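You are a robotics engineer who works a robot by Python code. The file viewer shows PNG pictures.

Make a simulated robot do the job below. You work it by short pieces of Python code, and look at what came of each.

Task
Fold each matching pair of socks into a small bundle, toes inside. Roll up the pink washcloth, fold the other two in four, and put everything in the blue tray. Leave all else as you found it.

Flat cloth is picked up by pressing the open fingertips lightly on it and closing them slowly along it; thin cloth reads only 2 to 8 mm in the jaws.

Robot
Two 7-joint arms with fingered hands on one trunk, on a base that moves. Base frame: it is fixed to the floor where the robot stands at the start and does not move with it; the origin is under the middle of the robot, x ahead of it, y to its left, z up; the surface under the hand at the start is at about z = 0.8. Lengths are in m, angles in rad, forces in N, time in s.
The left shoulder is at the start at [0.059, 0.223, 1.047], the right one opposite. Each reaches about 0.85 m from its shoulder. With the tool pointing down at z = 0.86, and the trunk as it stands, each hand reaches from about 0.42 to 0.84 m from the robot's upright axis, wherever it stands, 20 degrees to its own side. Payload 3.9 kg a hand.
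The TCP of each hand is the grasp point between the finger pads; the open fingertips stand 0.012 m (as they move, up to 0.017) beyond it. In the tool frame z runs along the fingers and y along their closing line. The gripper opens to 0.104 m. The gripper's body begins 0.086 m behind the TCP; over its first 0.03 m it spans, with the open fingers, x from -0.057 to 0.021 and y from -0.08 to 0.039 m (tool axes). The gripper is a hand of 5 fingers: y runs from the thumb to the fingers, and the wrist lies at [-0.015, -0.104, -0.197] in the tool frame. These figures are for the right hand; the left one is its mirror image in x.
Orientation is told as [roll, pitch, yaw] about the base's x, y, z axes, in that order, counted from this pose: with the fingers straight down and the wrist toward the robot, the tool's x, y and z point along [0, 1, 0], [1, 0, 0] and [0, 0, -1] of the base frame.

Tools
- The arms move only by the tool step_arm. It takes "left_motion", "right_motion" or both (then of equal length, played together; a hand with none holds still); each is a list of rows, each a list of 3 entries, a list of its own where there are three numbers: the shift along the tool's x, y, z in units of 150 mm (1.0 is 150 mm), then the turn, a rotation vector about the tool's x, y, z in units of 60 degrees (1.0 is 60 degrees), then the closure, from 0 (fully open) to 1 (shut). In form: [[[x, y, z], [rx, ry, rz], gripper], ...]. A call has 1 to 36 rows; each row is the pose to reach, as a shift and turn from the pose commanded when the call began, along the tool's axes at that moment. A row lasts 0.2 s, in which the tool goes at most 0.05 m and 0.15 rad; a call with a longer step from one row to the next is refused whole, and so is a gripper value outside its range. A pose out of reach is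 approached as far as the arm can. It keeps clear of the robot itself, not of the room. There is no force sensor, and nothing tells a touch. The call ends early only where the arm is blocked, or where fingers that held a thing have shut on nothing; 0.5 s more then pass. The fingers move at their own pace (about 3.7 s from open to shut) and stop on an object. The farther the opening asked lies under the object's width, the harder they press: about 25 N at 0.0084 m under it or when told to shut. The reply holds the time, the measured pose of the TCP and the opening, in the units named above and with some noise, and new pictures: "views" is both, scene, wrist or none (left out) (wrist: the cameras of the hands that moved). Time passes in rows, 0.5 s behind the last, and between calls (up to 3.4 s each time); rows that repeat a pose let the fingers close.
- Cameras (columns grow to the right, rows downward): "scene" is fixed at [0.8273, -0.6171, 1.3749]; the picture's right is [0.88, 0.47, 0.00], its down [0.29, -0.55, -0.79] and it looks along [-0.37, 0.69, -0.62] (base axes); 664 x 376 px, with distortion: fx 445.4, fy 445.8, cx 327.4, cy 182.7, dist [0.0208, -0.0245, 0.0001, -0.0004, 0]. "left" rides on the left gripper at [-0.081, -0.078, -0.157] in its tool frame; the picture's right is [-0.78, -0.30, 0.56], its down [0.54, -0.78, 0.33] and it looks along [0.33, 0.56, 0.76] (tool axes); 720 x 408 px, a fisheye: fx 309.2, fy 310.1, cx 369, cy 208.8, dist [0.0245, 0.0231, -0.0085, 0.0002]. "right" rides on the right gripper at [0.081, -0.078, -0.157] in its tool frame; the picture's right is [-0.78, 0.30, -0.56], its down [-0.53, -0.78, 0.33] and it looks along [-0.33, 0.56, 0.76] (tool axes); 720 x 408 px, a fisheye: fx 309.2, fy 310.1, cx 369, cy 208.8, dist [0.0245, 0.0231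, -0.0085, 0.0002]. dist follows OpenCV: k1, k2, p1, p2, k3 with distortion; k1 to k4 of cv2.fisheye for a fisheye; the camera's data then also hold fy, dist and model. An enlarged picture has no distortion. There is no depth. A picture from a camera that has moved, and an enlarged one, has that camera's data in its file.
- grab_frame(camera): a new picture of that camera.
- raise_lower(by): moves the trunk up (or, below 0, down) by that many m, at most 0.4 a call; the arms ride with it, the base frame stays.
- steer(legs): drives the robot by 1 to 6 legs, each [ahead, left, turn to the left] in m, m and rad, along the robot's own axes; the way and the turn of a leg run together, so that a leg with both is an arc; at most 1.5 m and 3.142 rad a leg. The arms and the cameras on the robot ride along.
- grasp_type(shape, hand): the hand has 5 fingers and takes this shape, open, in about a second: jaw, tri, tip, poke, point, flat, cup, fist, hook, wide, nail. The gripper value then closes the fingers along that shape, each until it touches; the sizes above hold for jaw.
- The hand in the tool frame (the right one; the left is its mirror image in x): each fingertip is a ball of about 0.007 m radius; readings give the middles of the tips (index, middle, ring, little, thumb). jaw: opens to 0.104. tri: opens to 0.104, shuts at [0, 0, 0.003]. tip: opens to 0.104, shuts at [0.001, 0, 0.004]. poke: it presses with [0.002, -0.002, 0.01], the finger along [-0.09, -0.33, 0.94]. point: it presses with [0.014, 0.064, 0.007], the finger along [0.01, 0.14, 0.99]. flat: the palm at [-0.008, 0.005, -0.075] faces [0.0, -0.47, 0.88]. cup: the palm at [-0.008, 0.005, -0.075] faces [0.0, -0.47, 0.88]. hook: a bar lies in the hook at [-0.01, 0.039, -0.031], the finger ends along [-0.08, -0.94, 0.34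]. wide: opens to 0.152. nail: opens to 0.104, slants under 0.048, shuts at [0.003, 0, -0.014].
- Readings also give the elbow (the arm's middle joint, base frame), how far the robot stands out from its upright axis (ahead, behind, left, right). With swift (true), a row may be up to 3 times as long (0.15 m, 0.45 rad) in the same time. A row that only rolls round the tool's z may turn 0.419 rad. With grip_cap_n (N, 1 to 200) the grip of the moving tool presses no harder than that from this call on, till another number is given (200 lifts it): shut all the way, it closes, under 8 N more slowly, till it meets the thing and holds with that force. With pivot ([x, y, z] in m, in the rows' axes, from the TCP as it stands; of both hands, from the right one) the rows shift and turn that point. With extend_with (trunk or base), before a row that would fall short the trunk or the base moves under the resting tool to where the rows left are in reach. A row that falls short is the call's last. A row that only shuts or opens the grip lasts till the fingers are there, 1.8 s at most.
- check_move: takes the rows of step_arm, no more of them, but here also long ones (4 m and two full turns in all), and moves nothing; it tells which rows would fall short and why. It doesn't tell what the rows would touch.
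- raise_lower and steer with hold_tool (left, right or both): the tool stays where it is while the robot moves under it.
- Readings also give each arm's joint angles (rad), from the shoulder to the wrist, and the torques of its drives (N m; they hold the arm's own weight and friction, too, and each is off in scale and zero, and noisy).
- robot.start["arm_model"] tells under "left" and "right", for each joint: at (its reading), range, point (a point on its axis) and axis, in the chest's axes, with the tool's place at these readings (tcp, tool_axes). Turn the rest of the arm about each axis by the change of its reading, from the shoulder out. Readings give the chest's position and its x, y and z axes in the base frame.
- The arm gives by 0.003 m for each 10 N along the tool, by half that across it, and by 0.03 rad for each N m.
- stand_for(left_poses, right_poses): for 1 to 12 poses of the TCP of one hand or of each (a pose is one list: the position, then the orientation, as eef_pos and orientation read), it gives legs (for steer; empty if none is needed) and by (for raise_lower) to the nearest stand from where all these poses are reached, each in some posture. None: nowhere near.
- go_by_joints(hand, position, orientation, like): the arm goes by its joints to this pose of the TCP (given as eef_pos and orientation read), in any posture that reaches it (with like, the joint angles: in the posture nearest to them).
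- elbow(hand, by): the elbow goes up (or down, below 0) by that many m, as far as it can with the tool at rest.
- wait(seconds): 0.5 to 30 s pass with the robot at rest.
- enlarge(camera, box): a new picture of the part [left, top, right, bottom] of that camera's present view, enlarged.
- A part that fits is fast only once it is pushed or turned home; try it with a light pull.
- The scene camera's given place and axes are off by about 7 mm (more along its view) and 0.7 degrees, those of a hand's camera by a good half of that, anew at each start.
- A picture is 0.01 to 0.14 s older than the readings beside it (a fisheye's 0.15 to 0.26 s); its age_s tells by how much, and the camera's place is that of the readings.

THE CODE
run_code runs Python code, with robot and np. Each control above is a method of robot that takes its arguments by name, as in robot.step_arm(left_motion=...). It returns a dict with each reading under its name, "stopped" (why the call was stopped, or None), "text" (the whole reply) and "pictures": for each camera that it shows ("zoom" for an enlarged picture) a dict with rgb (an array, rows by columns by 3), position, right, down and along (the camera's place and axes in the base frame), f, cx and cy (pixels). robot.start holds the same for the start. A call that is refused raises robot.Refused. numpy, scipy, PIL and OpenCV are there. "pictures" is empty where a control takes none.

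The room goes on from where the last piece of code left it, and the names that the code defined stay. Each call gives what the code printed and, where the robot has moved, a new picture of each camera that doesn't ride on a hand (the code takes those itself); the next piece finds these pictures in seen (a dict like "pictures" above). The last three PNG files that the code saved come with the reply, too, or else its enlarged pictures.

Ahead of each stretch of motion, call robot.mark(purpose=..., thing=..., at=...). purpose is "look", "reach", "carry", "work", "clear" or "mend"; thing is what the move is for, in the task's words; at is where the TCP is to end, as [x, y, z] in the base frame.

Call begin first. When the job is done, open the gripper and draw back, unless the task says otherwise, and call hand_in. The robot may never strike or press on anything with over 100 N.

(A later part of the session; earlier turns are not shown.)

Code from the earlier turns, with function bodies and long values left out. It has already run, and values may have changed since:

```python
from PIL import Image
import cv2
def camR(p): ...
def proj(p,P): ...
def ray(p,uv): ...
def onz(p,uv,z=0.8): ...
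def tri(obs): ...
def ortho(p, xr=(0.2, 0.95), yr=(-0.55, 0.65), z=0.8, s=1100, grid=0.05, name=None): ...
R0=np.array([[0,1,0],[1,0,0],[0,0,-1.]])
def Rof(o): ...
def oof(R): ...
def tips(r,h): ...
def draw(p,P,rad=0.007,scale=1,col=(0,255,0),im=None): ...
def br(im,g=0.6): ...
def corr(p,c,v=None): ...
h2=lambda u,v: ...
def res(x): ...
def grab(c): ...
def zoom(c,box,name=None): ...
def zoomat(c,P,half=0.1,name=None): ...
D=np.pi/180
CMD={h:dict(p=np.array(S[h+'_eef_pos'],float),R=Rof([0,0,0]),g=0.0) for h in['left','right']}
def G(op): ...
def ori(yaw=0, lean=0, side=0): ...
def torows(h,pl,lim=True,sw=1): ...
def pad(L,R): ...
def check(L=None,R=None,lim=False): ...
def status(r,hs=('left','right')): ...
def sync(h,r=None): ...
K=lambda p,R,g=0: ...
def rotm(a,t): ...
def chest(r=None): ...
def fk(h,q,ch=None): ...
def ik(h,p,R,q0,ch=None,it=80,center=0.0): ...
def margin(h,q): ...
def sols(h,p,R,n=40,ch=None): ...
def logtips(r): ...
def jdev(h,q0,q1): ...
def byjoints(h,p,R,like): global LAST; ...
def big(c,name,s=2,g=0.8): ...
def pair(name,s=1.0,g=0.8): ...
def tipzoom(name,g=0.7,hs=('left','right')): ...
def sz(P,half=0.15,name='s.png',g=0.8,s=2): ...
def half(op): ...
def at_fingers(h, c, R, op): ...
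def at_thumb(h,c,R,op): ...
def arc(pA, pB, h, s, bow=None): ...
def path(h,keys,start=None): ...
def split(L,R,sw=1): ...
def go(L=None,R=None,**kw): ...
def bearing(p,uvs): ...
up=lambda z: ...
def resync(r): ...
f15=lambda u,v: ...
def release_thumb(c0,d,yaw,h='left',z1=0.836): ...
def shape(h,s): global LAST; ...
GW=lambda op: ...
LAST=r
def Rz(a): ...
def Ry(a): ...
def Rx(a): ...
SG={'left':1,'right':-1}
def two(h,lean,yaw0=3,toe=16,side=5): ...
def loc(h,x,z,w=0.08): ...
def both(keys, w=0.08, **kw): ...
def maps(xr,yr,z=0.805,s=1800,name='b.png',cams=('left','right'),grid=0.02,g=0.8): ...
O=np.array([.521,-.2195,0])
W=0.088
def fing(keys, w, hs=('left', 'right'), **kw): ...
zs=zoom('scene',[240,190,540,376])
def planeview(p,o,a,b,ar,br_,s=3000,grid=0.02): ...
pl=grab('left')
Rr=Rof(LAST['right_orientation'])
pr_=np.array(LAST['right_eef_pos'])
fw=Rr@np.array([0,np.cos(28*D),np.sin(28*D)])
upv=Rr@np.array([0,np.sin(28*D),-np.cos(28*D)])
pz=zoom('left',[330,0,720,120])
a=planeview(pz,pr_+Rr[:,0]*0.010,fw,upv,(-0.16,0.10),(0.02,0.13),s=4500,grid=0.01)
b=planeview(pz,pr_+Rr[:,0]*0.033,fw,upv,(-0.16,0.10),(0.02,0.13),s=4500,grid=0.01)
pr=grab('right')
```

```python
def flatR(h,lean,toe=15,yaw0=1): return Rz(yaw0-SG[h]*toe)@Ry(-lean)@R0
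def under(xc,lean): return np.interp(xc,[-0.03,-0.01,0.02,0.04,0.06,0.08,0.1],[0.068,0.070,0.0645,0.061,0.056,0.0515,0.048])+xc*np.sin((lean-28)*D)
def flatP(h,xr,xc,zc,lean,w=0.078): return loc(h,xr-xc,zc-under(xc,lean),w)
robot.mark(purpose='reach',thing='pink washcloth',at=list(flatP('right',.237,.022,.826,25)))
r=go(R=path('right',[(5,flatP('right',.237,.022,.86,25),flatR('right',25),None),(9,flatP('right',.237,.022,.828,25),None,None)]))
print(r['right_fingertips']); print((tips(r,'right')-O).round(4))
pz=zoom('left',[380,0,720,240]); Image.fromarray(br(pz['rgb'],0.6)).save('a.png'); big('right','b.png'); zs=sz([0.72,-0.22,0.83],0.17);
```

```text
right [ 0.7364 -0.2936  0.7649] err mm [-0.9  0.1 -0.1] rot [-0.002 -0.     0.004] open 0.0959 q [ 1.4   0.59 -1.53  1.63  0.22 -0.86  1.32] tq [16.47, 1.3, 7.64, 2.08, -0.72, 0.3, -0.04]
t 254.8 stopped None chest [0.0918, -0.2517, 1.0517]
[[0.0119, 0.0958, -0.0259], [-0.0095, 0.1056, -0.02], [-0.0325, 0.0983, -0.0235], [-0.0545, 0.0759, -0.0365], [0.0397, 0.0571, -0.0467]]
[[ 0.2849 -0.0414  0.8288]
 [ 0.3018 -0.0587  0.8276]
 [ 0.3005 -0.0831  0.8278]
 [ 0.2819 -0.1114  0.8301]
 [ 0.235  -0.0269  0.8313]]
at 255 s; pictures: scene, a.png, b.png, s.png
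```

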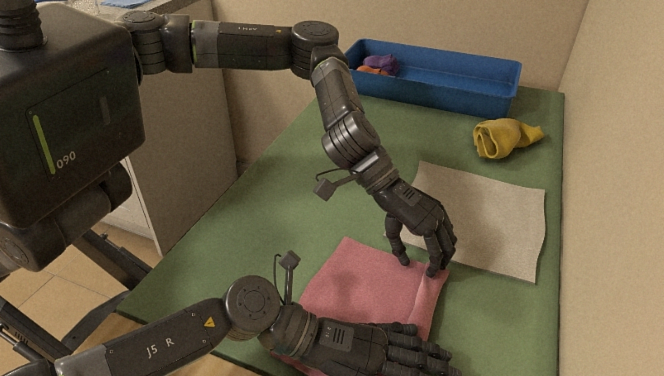

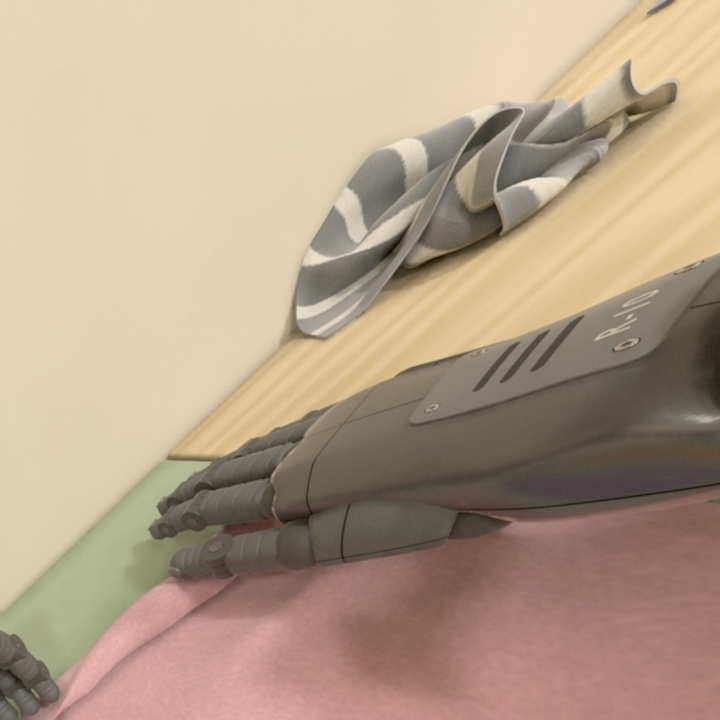

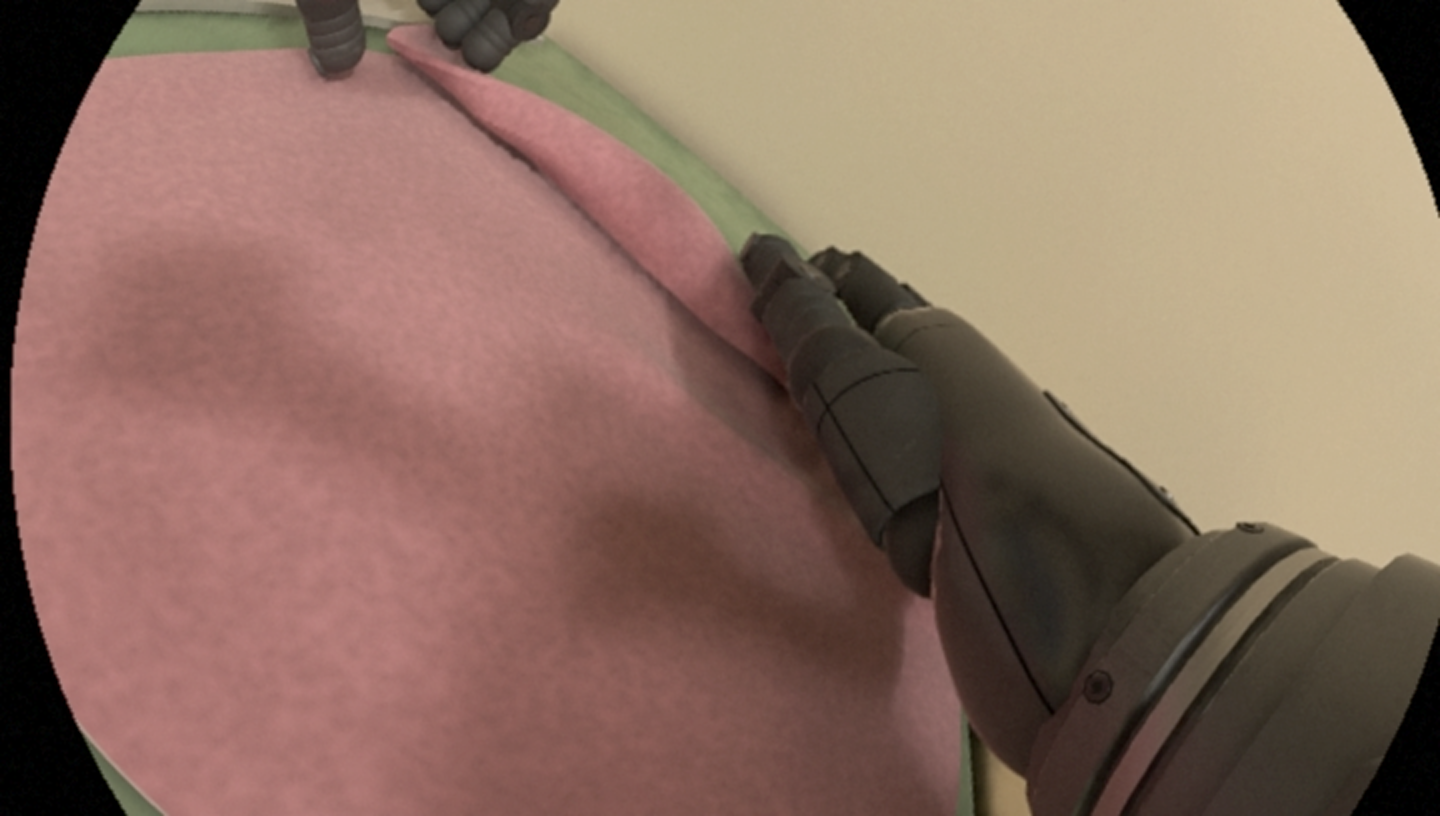

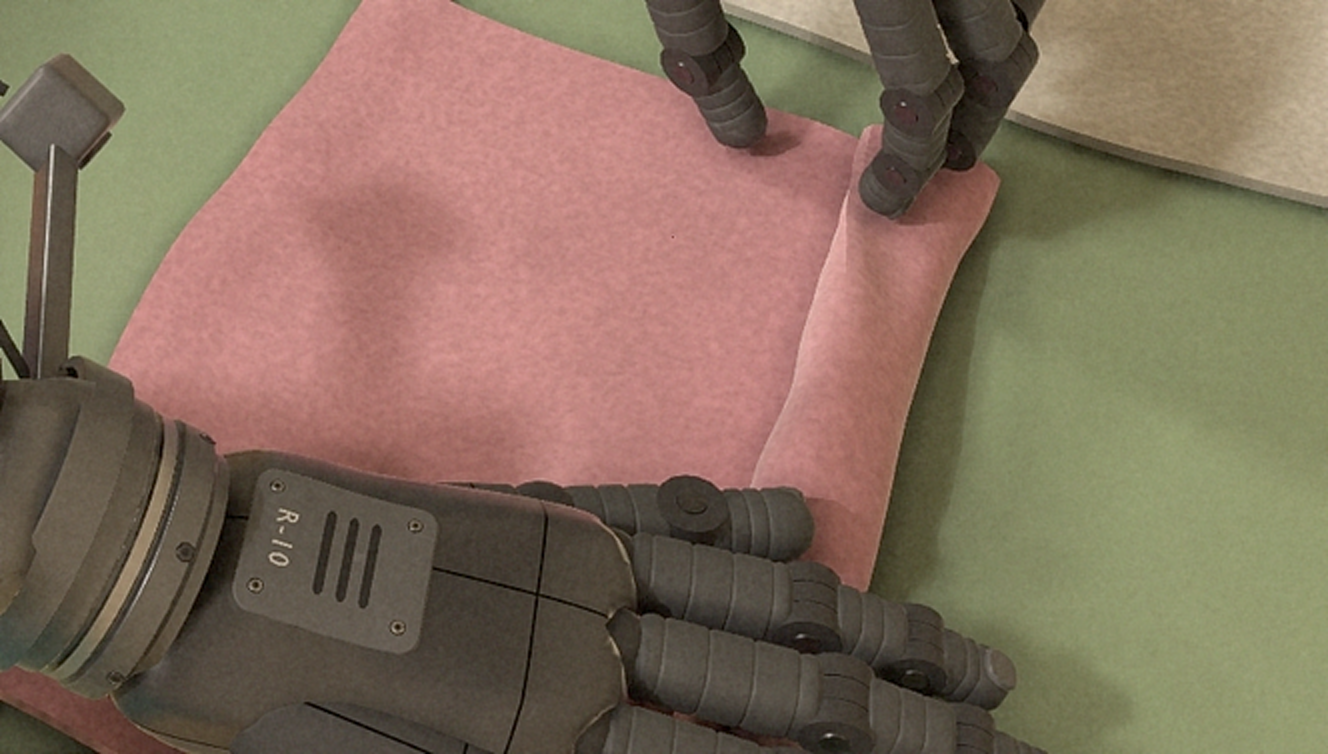

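```python
def under(xc,lean): return np.interp(xc,[-0.03,0.0,0.04,0.08,0.1],[0.068,0.067,0.064,0.0605,0.0605])+xc*np.sin((lean-28)*D)
robot.mark(purpose='reach',thing='pink washcloth',at=list(flatP('left',.233,.018,.826,26)))
r=go(L=path('left',[(4,loc('left',.208,.85,W),None,None)]))
r=shape('left','flat')
r=go(L=path('left',[(4,flatP('left',.233,.018,.865,26),flatR('left',26),None),(8,flatP('left',.233,.018,.828,26),None,None)]))
print((tips(r,'left')-O).round(4))
pair('a.png'); zs=sz([0.72,-0.22,0.83],0.17);
```

```text
left [ 0.7267 -0.1274  0.8498] err mm [-0.7  0.5 -0.2] rot [-0.001  0.002  0.001] open 0.0321 q [ 1.69  0.57 -1.57  1.58  0.8  -0.95  1.04] tq [15.47, 0.69, 7.54, -0.05, -0.54, 0.45, 0.01]
t 255.9 stopped None chest [0.0918, -0.2518, 1.0517]
flat 0.0959 [[-0.0105, 0.0946, -0.0221], [0.0113, 0.1026, -0.0159], [0.0318, 0.0924, -0.0173], [0.0537, 0.0699, -0.0308], [-0.0451, 0.0549, -0.0467]]
left [ 0.7341 -0.1376  0.7628] err mm [-0.5  0.2 -0.2] rot [ 0.001 -0.003  0.002] open 0.0 q [ 1.41  0.57 -1.56  1.57  0.23 -0.74  1.28] tq [14.2, 1.09, 7.49, 1.58, -0.74, 0.25, 0.05]
t 258.9 stopped None chest [0.0916, -0.2518, 1.052]
[[0.2833 0.053  0.8234]
 [0.2996 0.0721 0.8275]
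 [0.2955 0.0951 0.8275]
 [0.2775 0.1223 0.8291]
 [0.2317 0.0354 0.8296]]
at 259 s; pictures: scene, a.png, s.png
```

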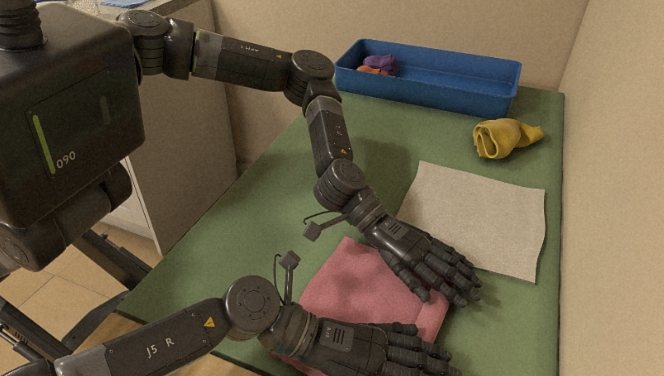

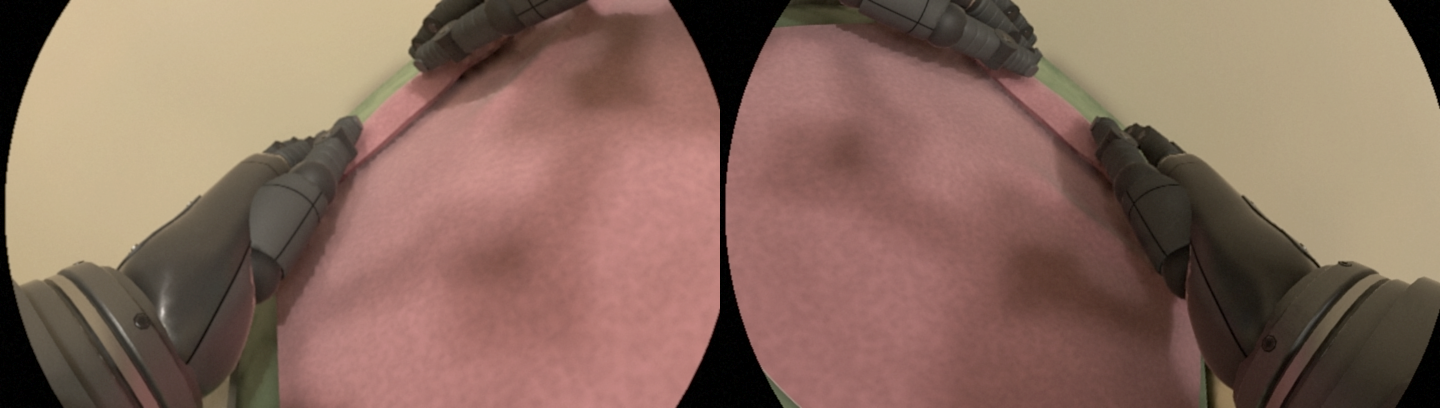

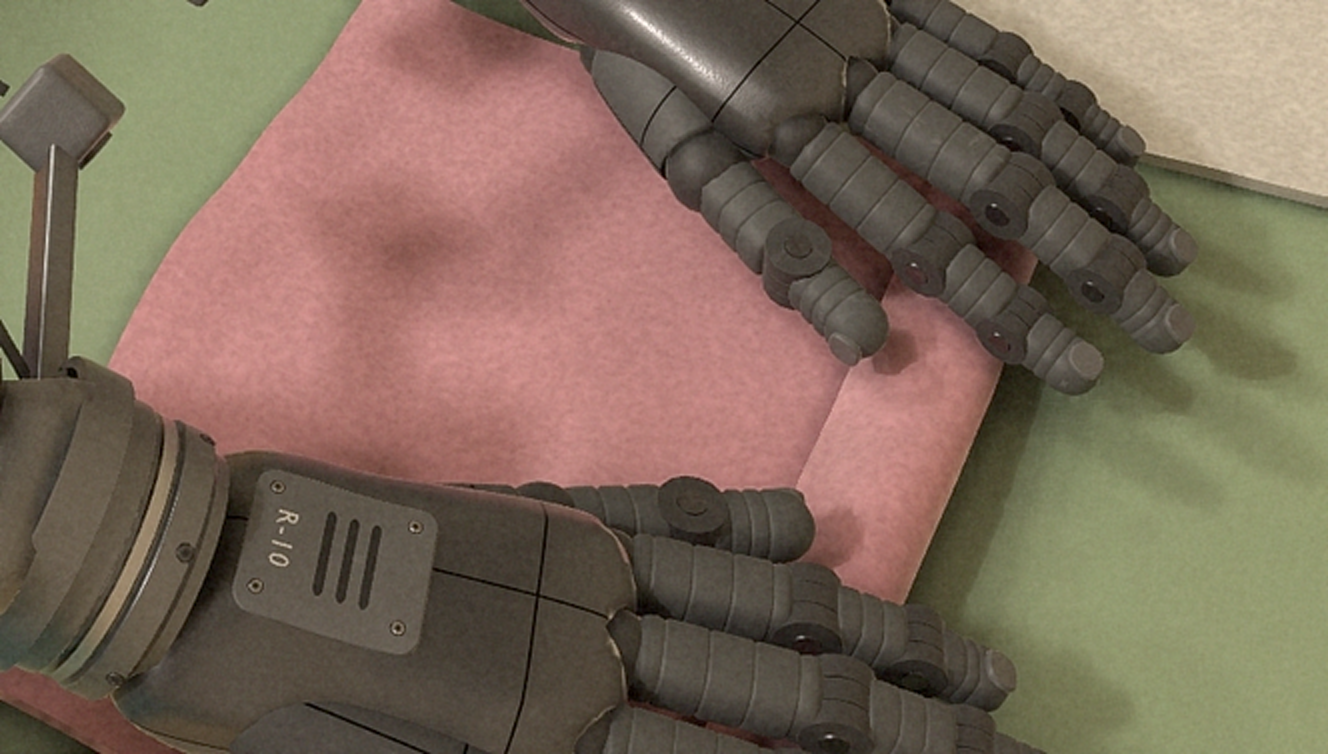

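```python
def stroke(keys,hs=('left','right'),dx={'left':0,'right':0},w=0.078):
    return {('L' if h=='left' else 'R'):path(h,[(t,flatP(h,xr+dx[h],xc,zc,l,w),flatR(h,l),None) for t,xr,xc,zc,l in keys]) for h in hs}
robot.mark(purpose='work',thing='pink washcloth',at=list(flatP('right',.18,.072,.828,27)))
r=go(**stroke([(2,.234,.02,.823,26),(8,.207,.047,.825,27)]))
pair('a.png'); zs=sz([0.70,-0.22,0.83],0.17);
```

```text
left [ 0.6788 -0.1379  0.7623] err mm [-0.8  0.8 -0.1] rot [0.001 0.005 0.003] open 0.0 q [ 1.35  0.67 -1.55  1.81  0.13 -0.87  1.36] tq [12.92, 1.27, 7.3, 1.61, -0.73, 0.26, 0.01]
right [ 0.6819 -0.2947  0.7622] err mm [-0.4 -0.  -0.2] rot [-0.004  0.004  0.004] open 0.0959 q [ 1.32  0.66 -1.52  1.85  0.09 -1.    1.4 ] tq [15.19, 1.79, 7.42, 2.94, -0.81, 0.1, -0.06]
t 261.0 stopped None chest [0.0915, -0.2518, 1.0515]
at 261 s; pictures: scene, a.png, s.png
```

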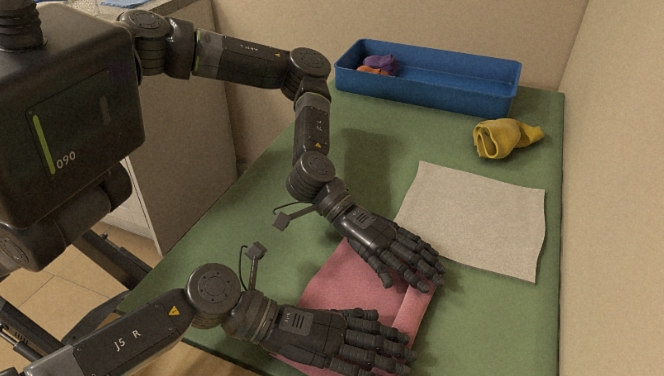

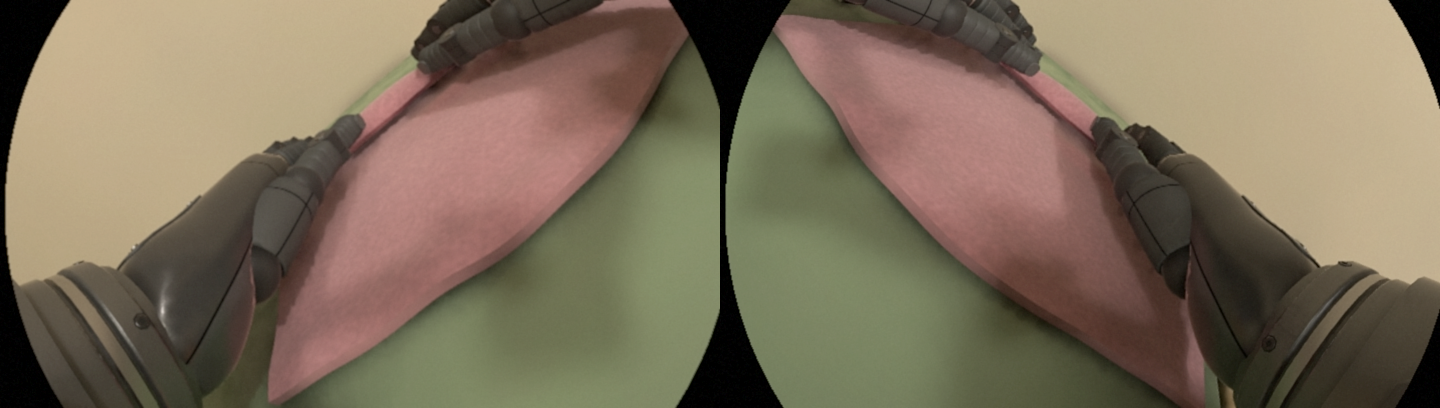

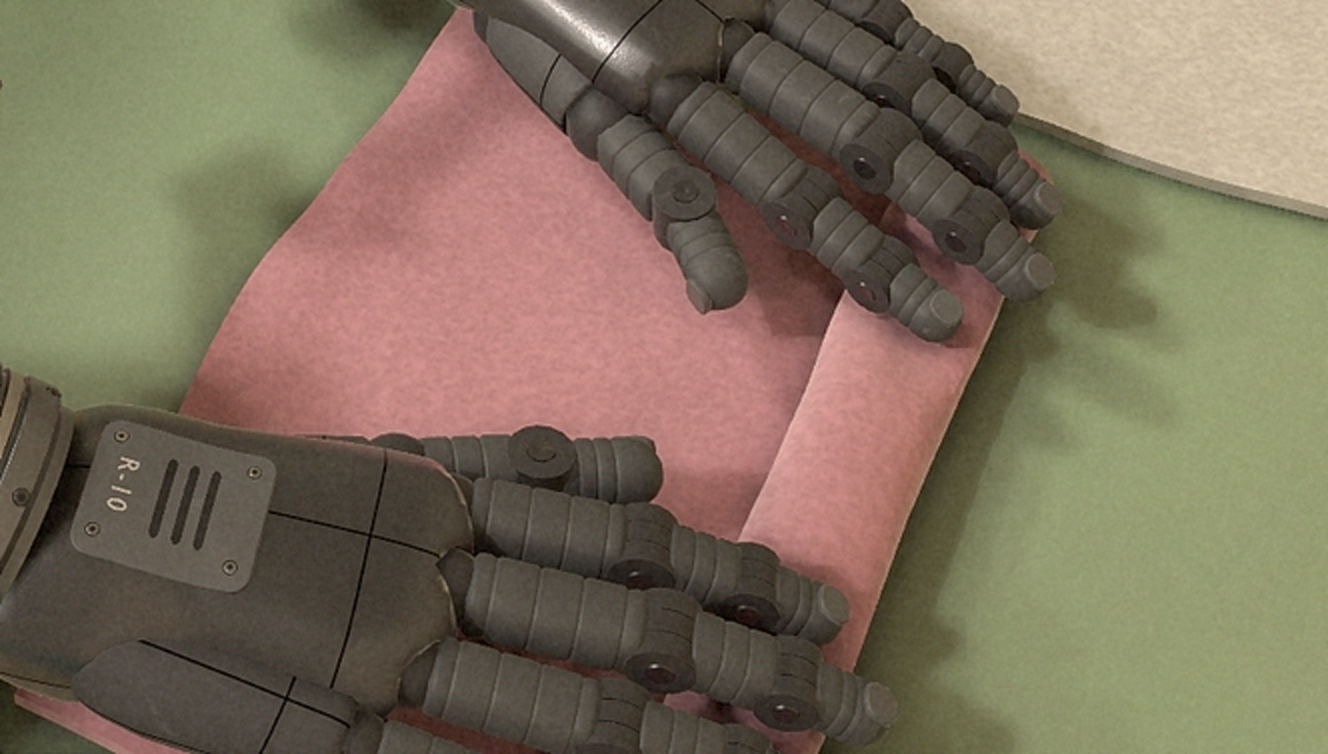

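```python
def rollview(xr=(0.55,0.80),name='b.png'):
    zs=zoomat('scene',[np.mean(xr),-0.22,0.81],0.18)
    a=planeview(zs,np.array([0,-0.22,0.]),np.array([1.,0,0]),np.array([0,0,1.]),xr,(0.79,0.87),s=4500,grid=0.01)
    b=planeview(grab('left'),np.array([0,-0.22,0.]),np.array([1.,0,0]),np.array([0,0,1.]),xr,(0.79,0.87),s=4500,grid=0.01)
    c=planeview(grab('right'),np.array([0,-0.22,0.]),np.array([1.,0,0]),np.array([0,0,1.]),xr,(0.79,0.87),s=4500,grid=0.01)
    Image.fromarray(np.vstack([a,b,c])).save(name)
rollview(); maps((0.55,0.80),(-0.38,-0.06),z=0.815,s=2600,cams=('scene',),name='a.png')
```

```text
at 261 s; pictures: b.png, a.png
```

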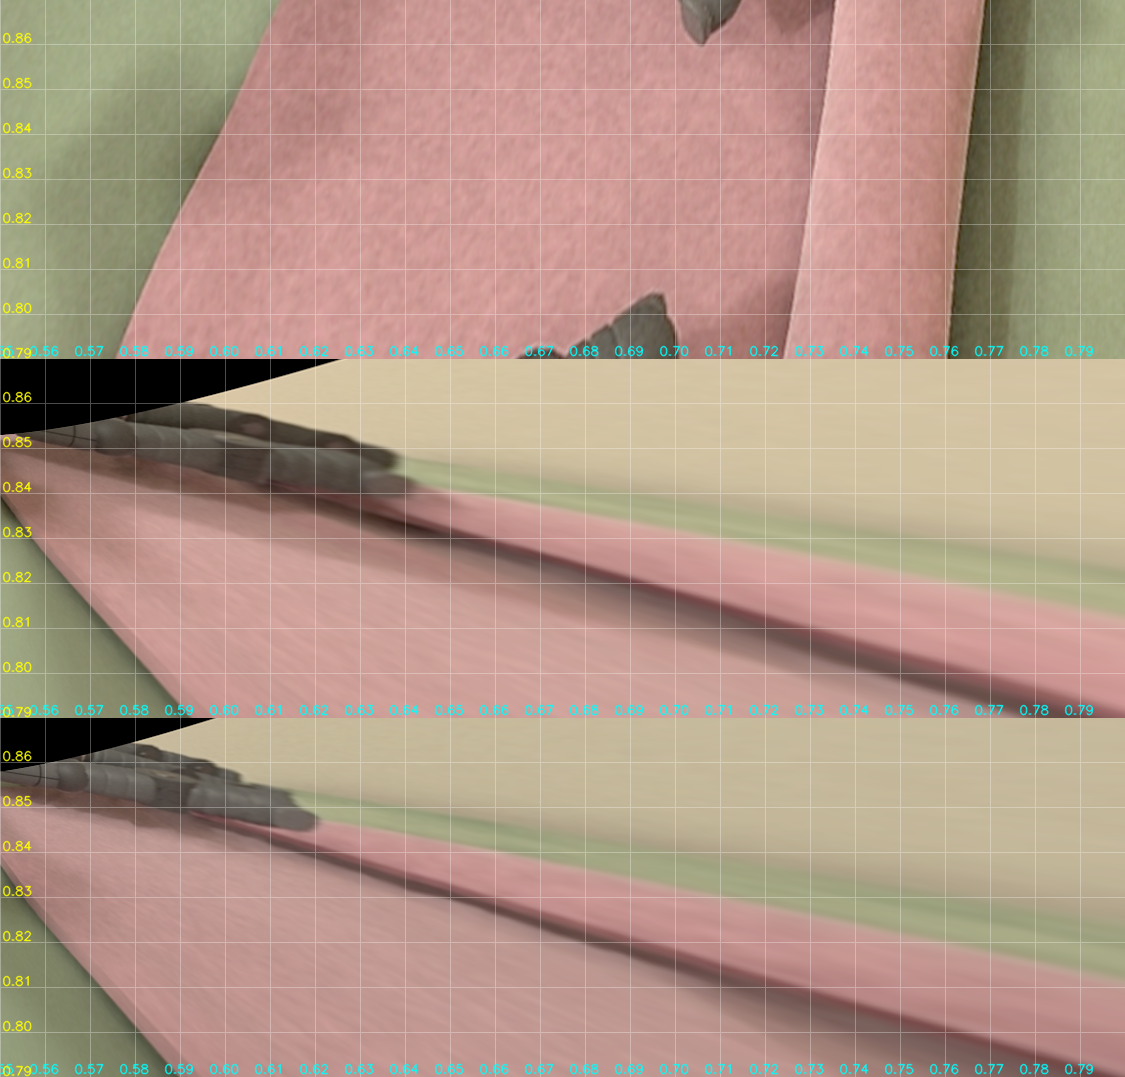

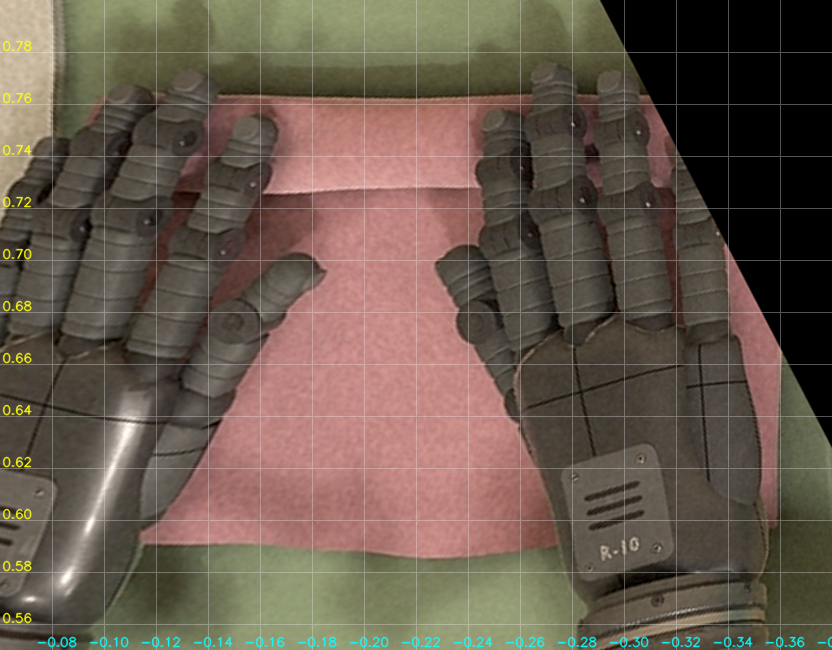

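```python
import inspect
print(CMD)
print(LAST['text'][:3000])
sz([0.70,-0.22,0.81],0.2) if False else None
```

```text
{'left': {'p': array([ 0.67961434, -0.13871949,  0.76243276]), 'R': array([[ 2.41921896e-01,  8.64539823e-01,  4.40505042e-01],
       [ 9.70295726e-01, -2.15553987e-01, -1.09830242e-01],
       [ 2.77555756e-17,  4.53990500e-01, -8.91006524e-01]]), 'g': 0.0}, 'right': {'p': array([ 0.68233692, -0.29469574,  0.76243276]), 'R': array([[-2.75637356e-01,  8.56490443e-01,  4.36403678e-01],
       [ 9.61261696e-01,  2.45594682e-01,  1.25136741e-01],
       [-2.77555756e-17,  4.53990500e-01, -8.91006524e-01]]), 'g': 0.0}}
clock: 261.0
left_eef_pos: [0.6788, -0.1379, 0.7623]
left_orientation: [0.0, -0.466, -0.241]
left_opening: 0.0
left_shape: flat
left_fingertips: [[-0.0111, 0.0941, -0.0214], [0.0114, 0.106, -0.02], [0.0327, 0.0974, -0.0242], [0.0548, 0.0766, -0.0362], [-0.0416, 0.0558, -0.0472]]
left_joint angles: [1.354, 0.668, -1.55, 1.806, 0.127, -0.869, 1.36]
left_joint torques: [12.92, 1.27, 7.3, 1.61, -0.73, 0.26, 0.01]
left_elbow: [0.35, 0.177, 0.943]
right_eef_pos: [0.6819, -0.2947, 0.7622]
right_orientation: [-0.003, -0.466, 0.285]
right_opening: 0.0959
right_shape: flat
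right_fingertips: [[0.0119, 0.0958, -0.0259], [-0.0095, 0.1056, -0.02], [-0.0325, 0.0983, -0.0235], [-0.0545, 0.0759, -0.0365], [0.0397, 0.0571, -0.0467]]
right_joint angles: [1.321, 0.66, -1.525, 1.848, 0.089, -1.0, 1.4]
right_joint torques: [15.19, 1.79, 7.42, 2.94, -0.81, 0.1, -0.06]
right_elbow: [0.402, -0.64, 0.935]
left joints allow a turn about the tool's z of: [5.934, -2.443]
right joints allow a turn about the tool's z of: [2.094, -5.934]
trunk travel left (down, up): [-0.17, 0.221]
robot x, y, heading: [0.0655, -0.2499, 0.067]
stands out: [0.71, 0.42, 0.48, 0.47]
chest position: [0.0915, -0.2518, 1.0515]
chest axes: [[0.9822, 0.0645, -0.1763], [-0.0656, 0.9978, 0.0], [0.1759, 0.0116, 0.9843]]
at 261 s; pictures: none, as the robot has not moved
```

```python
c=sz([0.70,-0.22,0.81],0.22)
a,b=pair('p.png',1.2)
big('scene','a.png')
```

```text
at 261 s; pictures: s.png, p.png, a.png
```

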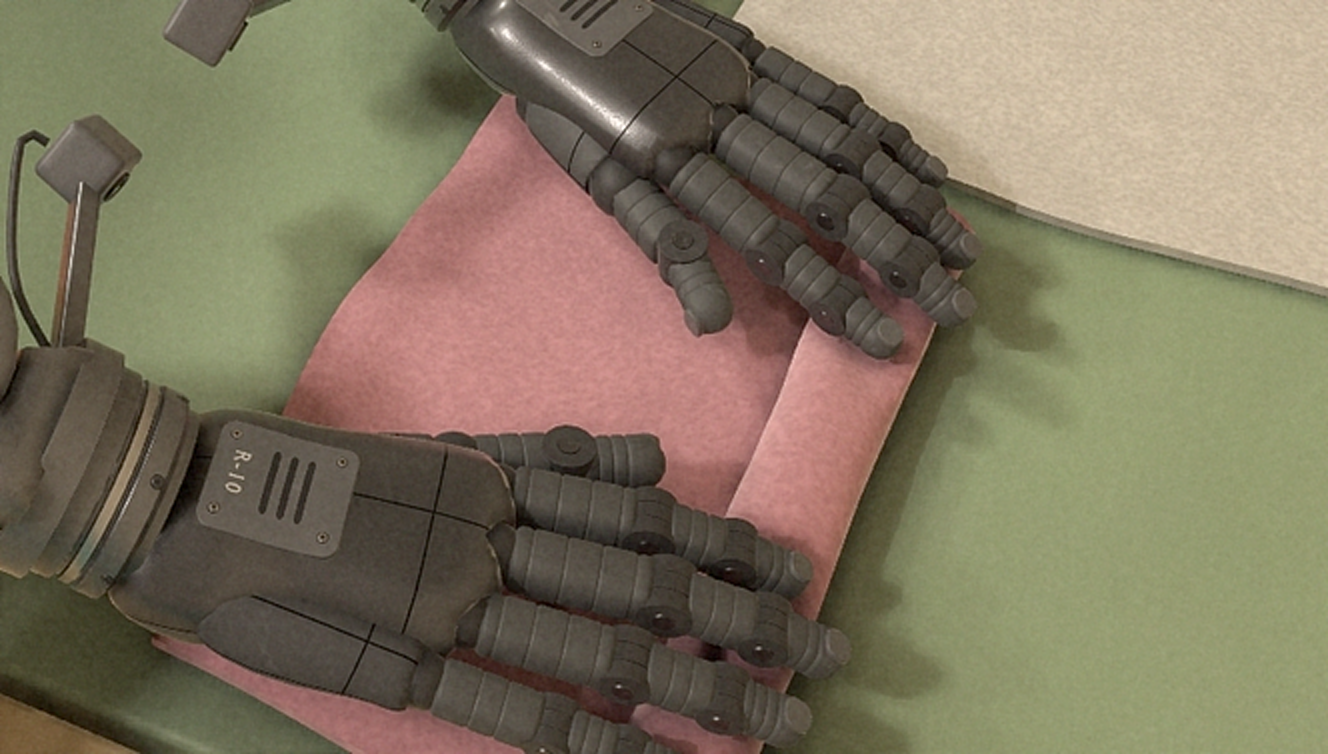

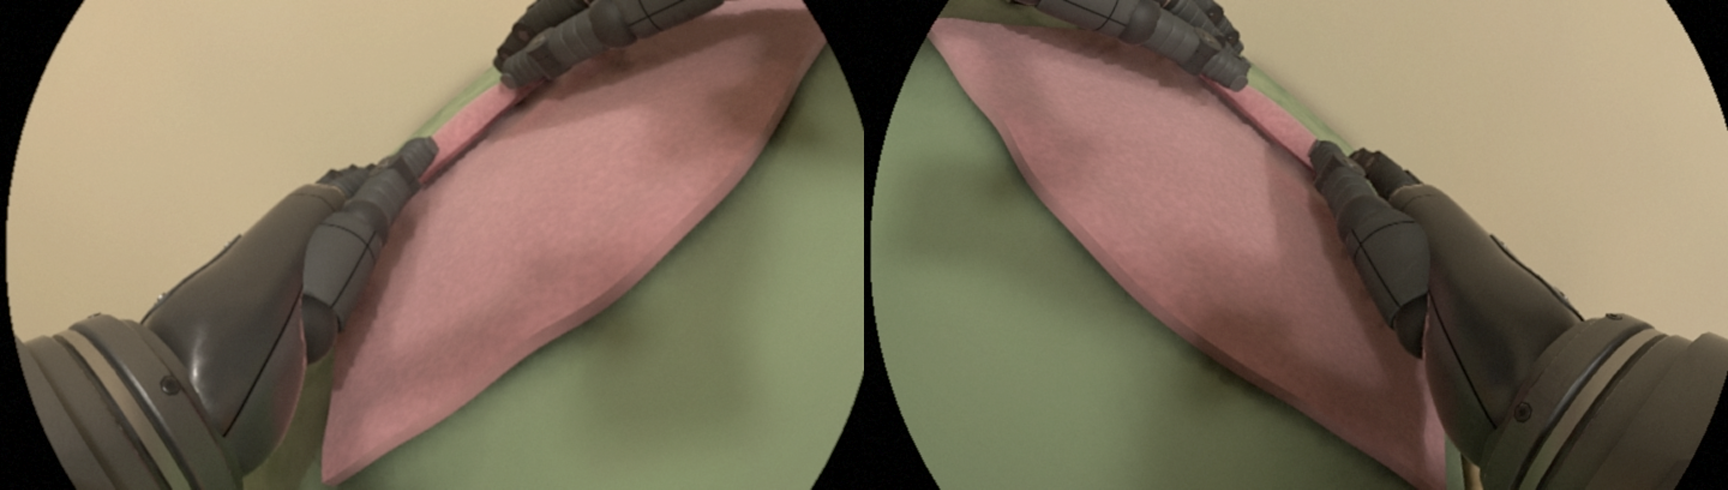

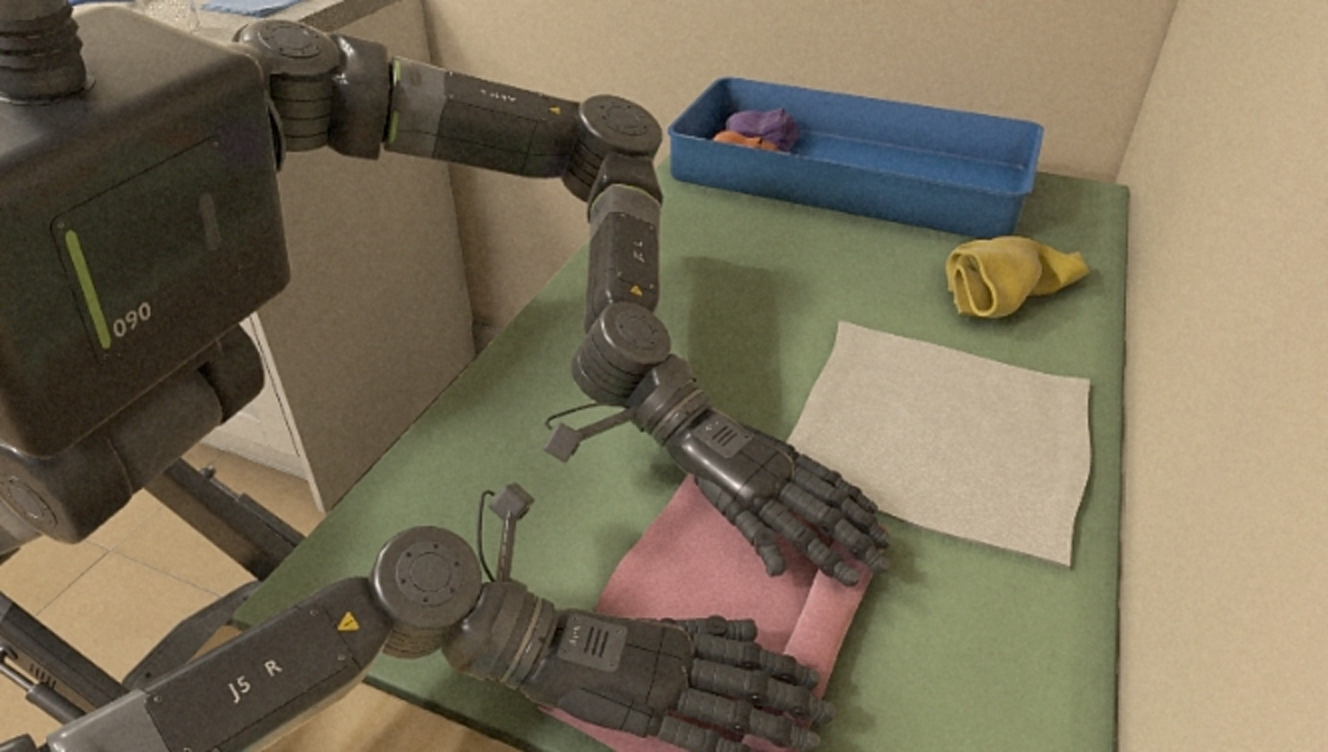

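```python
robot.mark(purpose='work',thing='pink washcloth',at=[0.67,-0.22,0.765])
kk=[(2,0.224,0.060,0.836,26),(5,0.224,0.022,0.835,22),(8,0.224,0.018,0.8185,21),(16,0.199,0.043,0.8200,21)]
r=go(**stroke(kk))
c=sz([0.70,-0.22,0.81],0.22)
a,b=pair('p.png',1.2)
```

```text
left [ 0.6752 -0.138   0.7613] err mm [-0.4  0.8 -0.2] rot [-0.002 -0.007  0.001] open 0.0 q [ 1.41  0.66 -1.56  1.79  0.3  -0.89  1.27] tq [13.25, 1.16, 7.04, 1.91, -0.76, 0.31, 0.07]
right [ 0.6776 -0.2952  0.7617] err mm [-0.7 -0.4  0.2] rot [ 0.003 -0.001  0.005] open 0.0959 q [ 1.38  0.65 -1.54  1.84  0.26 -1.02  1.33] tq [15.71, 1.4, 7.32, 2.44, -0.73, 0.23, -0.05]
t 264.9 stopped None chest [0.0919, -0.2517, 1.0507]
at 265 s; pictures: scene, s.png, p.png
```

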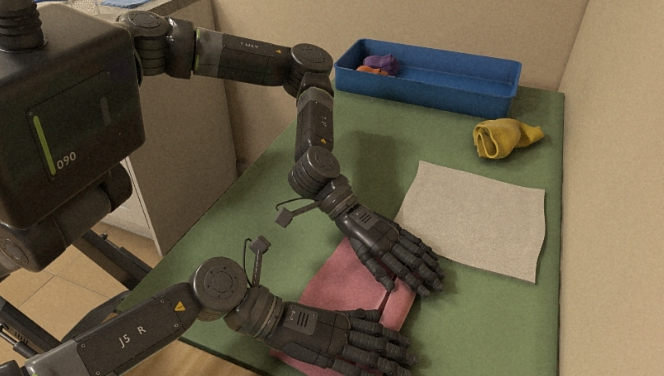

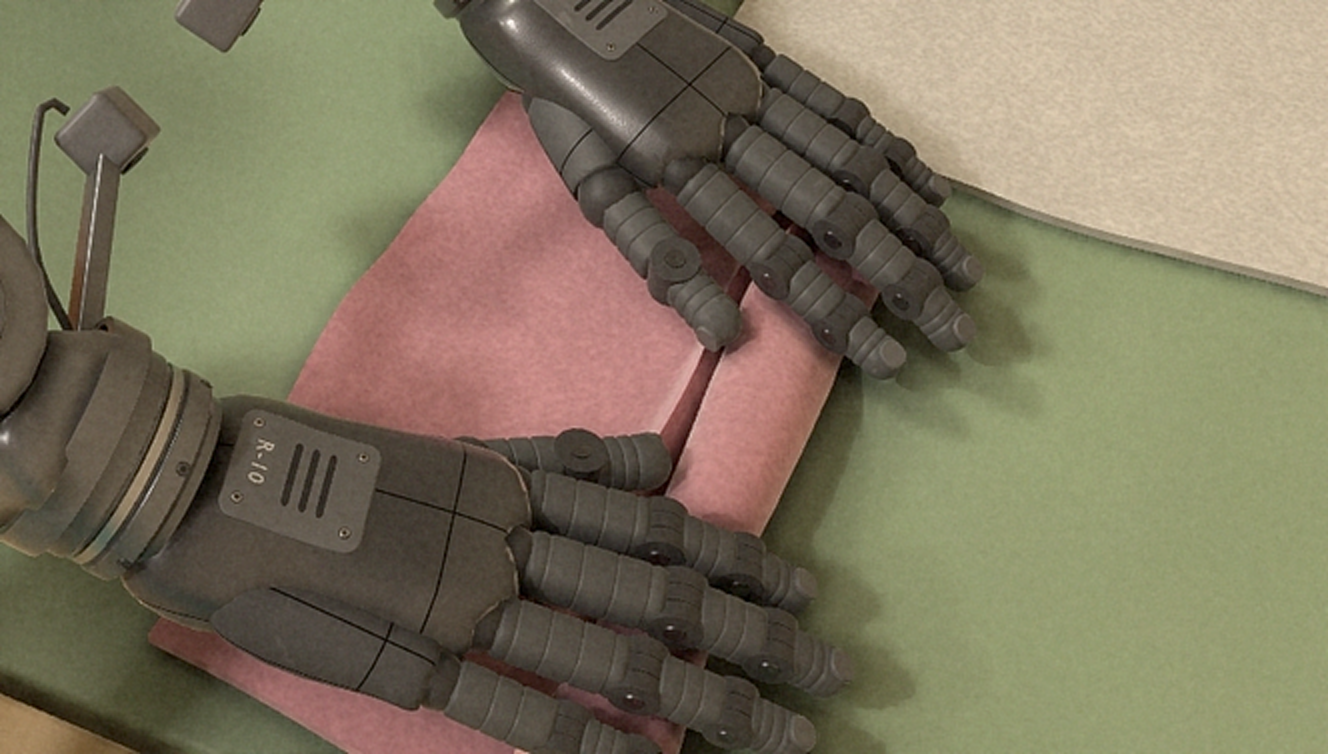

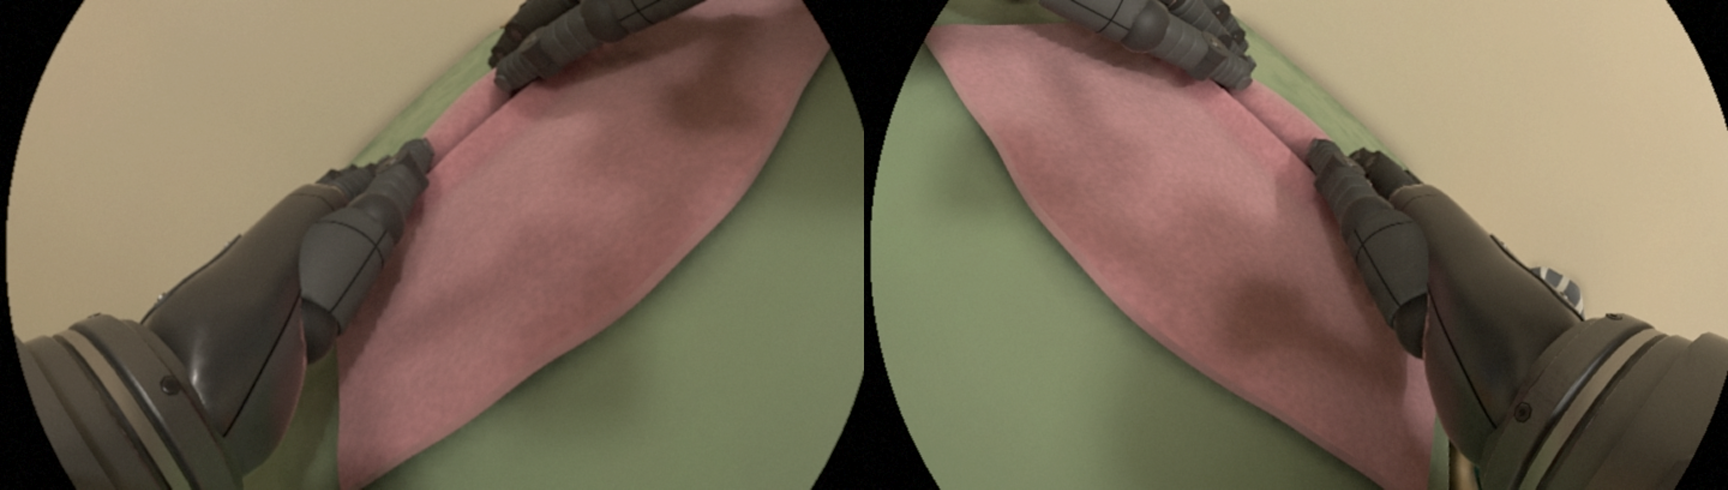

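```python
c=sz([0.71,-0.22,0.815],0.08,'s.png')
c2=sz([0.71,-0.335,0.815],0.08,'s2.png')
ims=[br(zoom('left',[330,20,530,200])['rgb'],0.7),br(zoom('right',[190,20,390,200])['rgb'],0.7)]
Image.fromarray(np.hstack(ims)).save('t.png')
```

```text
at 265 s; pictures: s.png, s2.png, t.png
```

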